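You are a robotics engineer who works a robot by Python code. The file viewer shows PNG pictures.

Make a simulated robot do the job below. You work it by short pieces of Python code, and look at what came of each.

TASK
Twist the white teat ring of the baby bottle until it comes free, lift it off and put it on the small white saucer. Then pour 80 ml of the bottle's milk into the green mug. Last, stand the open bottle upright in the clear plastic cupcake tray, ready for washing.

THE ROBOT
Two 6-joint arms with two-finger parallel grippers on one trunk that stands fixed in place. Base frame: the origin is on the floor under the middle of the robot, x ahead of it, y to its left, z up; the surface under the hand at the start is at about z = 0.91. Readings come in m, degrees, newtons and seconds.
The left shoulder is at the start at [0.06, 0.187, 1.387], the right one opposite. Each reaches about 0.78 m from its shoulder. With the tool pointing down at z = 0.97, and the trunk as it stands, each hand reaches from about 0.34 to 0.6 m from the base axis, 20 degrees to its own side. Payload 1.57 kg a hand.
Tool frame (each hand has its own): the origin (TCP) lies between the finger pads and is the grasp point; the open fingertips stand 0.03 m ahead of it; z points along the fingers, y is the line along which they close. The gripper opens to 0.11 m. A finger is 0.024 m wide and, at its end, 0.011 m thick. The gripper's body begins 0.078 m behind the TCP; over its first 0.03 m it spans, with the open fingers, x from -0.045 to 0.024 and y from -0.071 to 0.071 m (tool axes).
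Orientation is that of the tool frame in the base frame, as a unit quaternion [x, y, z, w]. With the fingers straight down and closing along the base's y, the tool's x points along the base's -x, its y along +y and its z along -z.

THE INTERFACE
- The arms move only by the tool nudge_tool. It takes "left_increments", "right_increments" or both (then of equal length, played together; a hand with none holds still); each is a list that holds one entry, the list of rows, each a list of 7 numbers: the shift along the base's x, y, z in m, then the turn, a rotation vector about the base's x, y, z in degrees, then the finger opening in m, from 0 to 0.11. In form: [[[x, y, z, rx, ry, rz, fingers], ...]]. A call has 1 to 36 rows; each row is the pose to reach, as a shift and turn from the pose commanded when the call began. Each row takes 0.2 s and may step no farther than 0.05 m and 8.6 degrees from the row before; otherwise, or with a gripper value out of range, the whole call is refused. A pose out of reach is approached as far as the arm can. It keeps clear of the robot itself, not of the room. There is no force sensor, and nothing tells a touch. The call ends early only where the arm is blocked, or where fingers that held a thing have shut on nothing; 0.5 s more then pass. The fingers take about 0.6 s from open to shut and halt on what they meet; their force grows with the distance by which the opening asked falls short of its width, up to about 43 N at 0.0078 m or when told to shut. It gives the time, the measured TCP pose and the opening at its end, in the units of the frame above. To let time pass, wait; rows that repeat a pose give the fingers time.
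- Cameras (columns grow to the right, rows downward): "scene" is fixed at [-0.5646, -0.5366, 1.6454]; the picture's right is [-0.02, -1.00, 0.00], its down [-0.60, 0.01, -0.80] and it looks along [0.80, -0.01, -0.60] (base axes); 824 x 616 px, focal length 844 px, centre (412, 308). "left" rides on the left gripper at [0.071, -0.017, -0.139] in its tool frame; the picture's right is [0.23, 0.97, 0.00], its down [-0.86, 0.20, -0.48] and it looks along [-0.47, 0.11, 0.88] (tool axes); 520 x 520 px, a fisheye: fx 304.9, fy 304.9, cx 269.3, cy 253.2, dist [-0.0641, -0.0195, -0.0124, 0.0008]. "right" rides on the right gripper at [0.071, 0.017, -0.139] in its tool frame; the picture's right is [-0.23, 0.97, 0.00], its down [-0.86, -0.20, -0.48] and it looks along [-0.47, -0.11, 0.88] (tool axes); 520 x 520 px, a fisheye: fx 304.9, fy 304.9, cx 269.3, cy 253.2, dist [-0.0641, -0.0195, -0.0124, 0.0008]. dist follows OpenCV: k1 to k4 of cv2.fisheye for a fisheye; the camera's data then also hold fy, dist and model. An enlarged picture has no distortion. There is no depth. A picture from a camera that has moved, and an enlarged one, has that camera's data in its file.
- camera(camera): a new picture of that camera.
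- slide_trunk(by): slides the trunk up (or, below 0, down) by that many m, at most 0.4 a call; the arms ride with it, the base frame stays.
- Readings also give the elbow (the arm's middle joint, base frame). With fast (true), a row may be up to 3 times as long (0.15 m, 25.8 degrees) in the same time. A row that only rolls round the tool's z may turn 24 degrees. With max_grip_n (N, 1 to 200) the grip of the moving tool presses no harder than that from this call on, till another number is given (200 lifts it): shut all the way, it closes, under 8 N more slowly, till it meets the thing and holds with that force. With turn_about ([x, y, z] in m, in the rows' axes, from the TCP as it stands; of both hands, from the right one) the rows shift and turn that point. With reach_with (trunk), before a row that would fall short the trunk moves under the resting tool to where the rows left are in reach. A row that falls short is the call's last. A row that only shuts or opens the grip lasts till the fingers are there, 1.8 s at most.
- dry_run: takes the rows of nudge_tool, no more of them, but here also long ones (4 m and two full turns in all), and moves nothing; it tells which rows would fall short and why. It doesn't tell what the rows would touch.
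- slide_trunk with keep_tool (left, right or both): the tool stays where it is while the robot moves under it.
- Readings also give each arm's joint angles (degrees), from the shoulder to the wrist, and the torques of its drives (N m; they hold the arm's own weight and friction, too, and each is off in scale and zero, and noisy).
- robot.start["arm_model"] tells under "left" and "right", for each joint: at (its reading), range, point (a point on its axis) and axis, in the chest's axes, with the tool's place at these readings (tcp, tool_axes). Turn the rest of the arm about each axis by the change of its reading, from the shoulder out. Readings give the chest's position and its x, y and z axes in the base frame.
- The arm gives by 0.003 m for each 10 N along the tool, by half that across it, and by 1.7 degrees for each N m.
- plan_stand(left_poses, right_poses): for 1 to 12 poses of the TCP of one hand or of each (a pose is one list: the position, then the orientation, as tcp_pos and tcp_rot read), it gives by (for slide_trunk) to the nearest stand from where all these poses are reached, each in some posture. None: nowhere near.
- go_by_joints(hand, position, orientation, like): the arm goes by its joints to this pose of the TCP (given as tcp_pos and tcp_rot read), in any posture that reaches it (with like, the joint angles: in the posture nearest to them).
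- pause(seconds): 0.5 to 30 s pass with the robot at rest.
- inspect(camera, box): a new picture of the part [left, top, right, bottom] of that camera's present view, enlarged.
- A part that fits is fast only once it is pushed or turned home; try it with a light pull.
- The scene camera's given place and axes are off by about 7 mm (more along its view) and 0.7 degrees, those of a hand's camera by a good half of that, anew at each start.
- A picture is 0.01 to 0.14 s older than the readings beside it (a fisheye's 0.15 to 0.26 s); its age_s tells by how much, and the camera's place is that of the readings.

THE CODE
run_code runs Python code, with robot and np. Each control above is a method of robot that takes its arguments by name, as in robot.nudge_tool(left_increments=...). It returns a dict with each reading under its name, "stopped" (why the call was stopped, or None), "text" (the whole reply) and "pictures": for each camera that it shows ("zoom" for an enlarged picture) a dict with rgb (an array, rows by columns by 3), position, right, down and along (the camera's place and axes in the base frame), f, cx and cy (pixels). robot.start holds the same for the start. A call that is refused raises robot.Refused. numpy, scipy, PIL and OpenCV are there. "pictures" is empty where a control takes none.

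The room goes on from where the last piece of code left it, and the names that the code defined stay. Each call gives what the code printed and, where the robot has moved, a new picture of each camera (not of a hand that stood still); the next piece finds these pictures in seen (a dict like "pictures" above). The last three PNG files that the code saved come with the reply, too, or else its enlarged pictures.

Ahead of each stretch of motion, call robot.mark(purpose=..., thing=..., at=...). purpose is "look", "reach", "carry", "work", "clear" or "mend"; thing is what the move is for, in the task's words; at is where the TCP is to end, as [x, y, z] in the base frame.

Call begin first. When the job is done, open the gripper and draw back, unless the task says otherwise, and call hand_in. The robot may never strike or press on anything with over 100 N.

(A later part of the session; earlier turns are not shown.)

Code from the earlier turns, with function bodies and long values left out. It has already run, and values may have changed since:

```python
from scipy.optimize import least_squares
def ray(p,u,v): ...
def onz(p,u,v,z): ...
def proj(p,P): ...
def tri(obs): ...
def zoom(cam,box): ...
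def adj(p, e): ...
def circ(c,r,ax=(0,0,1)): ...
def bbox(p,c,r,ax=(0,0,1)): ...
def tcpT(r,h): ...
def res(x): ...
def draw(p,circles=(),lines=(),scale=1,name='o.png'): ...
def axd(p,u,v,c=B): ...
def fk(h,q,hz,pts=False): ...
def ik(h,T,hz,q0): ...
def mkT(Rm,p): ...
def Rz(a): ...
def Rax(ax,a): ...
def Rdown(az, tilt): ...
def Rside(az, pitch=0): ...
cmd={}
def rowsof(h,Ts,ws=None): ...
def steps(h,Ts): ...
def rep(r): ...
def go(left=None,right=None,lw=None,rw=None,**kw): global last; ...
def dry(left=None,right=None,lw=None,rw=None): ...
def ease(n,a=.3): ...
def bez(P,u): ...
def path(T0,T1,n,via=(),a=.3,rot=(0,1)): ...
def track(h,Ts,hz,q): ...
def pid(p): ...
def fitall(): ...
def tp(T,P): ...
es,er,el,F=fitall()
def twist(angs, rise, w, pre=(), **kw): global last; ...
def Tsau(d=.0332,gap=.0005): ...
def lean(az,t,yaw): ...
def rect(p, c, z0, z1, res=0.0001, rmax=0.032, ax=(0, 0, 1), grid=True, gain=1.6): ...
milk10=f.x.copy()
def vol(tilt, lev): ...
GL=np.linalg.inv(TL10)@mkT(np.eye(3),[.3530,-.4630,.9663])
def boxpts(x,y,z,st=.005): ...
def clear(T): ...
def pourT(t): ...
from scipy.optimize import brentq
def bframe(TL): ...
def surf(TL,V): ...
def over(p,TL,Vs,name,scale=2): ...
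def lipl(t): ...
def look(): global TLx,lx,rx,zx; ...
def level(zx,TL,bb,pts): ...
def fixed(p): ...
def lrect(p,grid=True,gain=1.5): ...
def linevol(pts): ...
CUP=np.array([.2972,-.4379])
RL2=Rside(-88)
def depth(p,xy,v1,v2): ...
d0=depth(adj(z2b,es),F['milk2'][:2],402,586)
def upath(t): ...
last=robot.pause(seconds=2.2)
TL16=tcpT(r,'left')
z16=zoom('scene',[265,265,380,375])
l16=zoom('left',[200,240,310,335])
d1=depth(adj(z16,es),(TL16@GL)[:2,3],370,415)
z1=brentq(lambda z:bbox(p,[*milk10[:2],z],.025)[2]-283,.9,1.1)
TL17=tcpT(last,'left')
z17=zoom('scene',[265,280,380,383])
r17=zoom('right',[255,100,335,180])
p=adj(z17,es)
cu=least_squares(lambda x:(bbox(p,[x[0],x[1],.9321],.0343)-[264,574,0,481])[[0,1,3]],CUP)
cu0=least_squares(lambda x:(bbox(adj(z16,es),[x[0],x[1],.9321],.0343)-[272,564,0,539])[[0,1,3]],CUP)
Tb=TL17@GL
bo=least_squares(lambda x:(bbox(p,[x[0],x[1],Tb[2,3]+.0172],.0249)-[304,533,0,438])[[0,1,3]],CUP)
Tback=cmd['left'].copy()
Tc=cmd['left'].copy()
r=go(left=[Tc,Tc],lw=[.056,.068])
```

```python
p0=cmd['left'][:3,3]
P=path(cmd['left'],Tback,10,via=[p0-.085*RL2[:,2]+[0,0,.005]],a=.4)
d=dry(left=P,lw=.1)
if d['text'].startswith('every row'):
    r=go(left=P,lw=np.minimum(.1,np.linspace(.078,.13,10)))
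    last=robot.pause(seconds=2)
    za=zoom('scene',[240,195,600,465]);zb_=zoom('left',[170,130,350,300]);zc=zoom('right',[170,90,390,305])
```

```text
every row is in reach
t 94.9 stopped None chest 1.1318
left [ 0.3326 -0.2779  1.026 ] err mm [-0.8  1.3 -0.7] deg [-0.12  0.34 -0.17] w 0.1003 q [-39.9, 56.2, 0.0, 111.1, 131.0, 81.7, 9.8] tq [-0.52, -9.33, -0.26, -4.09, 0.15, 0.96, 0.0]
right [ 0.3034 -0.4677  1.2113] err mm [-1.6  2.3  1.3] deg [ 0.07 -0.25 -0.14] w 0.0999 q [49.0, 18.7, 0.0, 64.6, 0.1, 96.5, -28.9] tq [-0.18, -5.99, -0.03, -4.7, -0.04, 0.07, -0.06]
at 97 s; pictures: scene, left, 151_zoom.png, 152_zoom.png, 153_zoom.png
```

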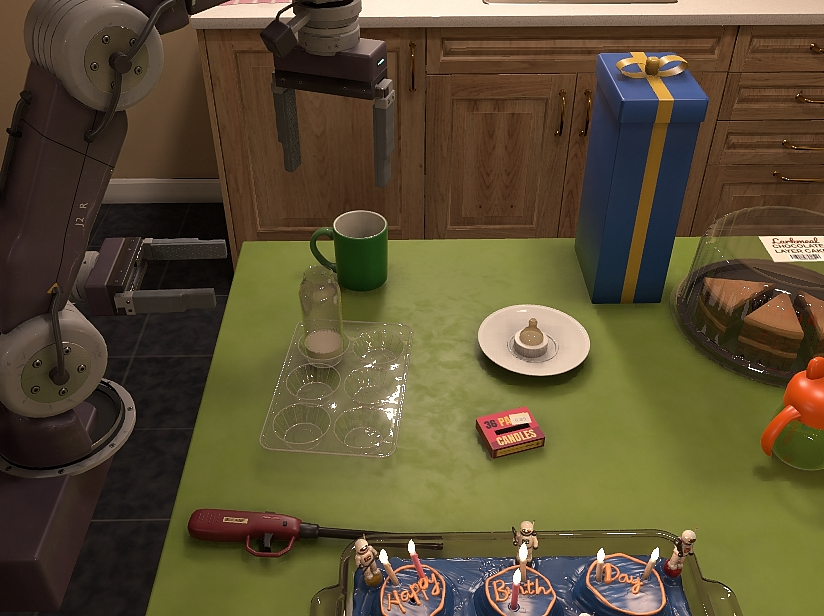

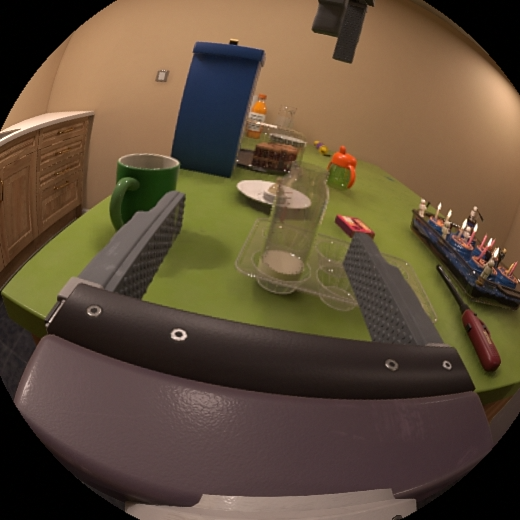

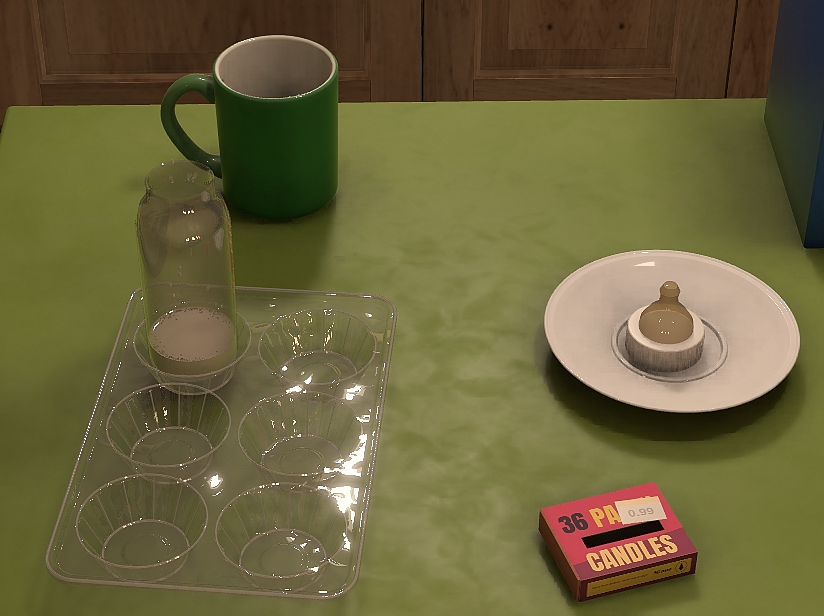

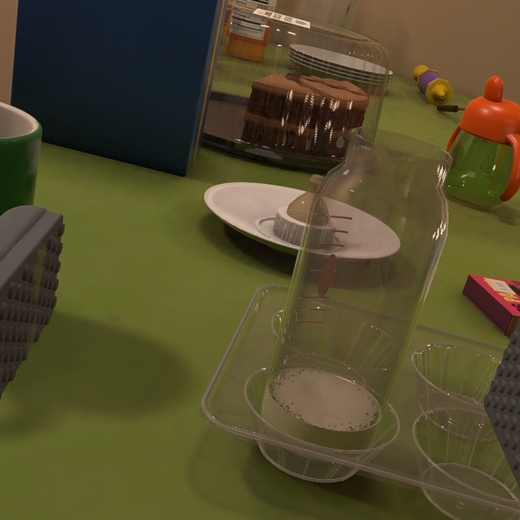

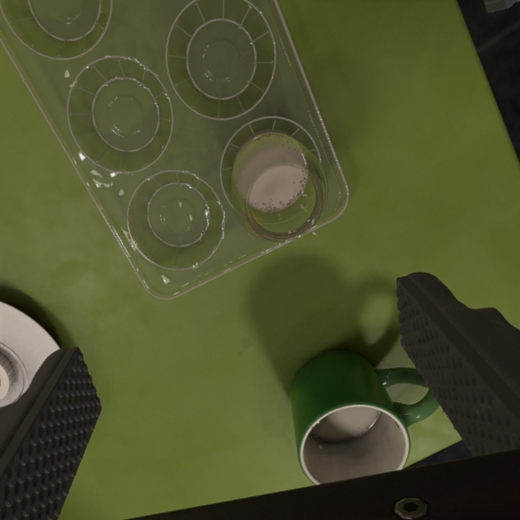

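```python
z19=zoom('scene',[255,255,390,380])
cs=[([.2989,-.438,.919+.1265],.0188),([.2989,-.438,.919+.0172],.0249)]
draw(adj(z19,es),cs,name='a.png');draw(adj(zc,er),cs,scale=2,name='b.png')
```

```text
at 97 s; pictures: a.png, b.png
```

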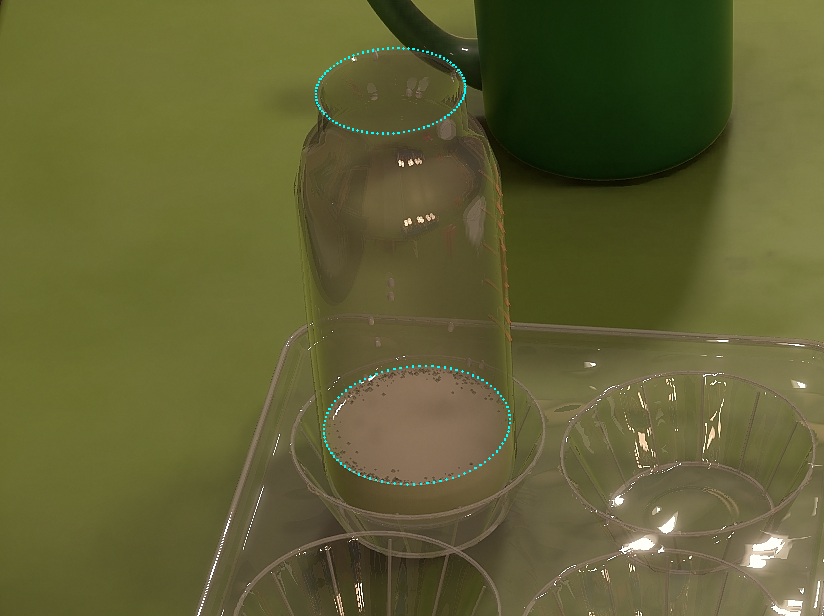

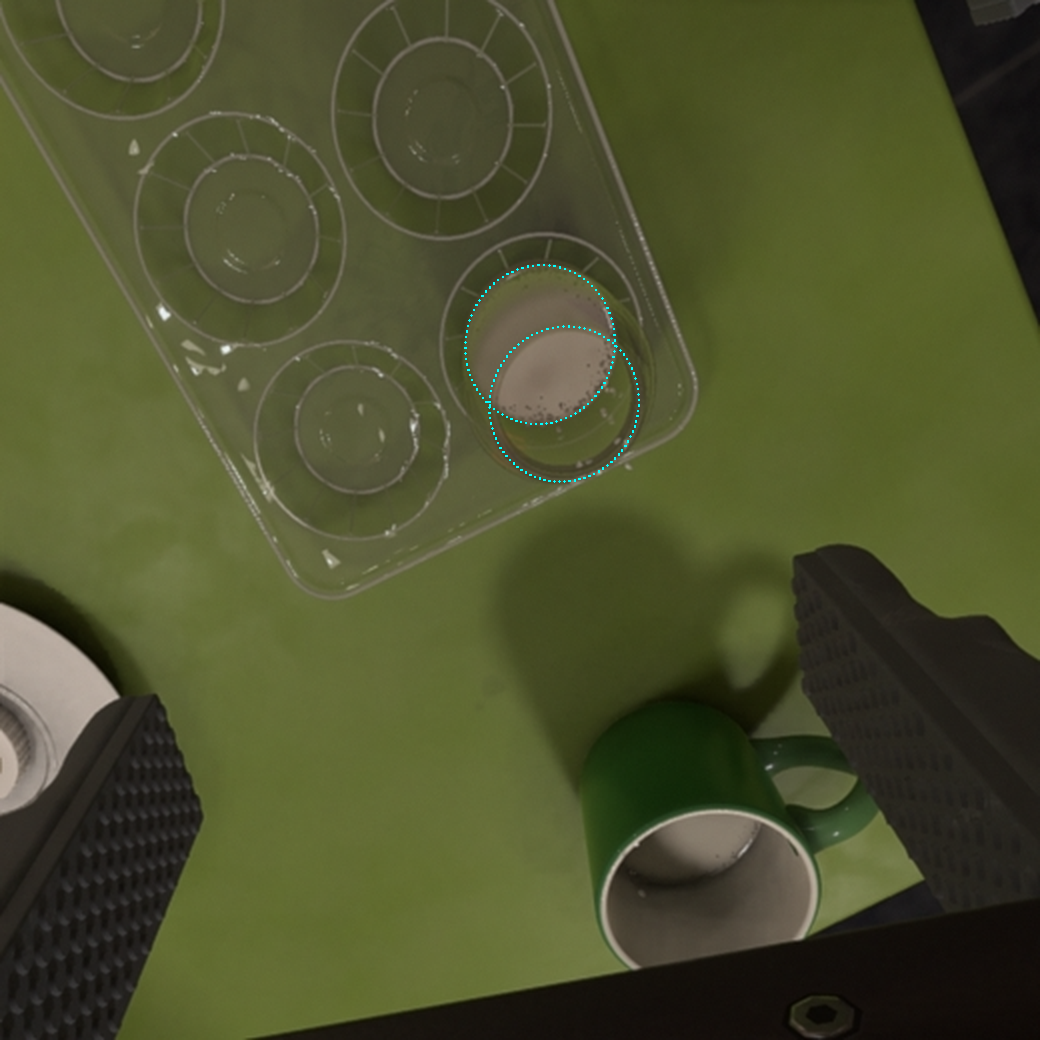

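Request:
hand_in()

```text
Handed in.
```

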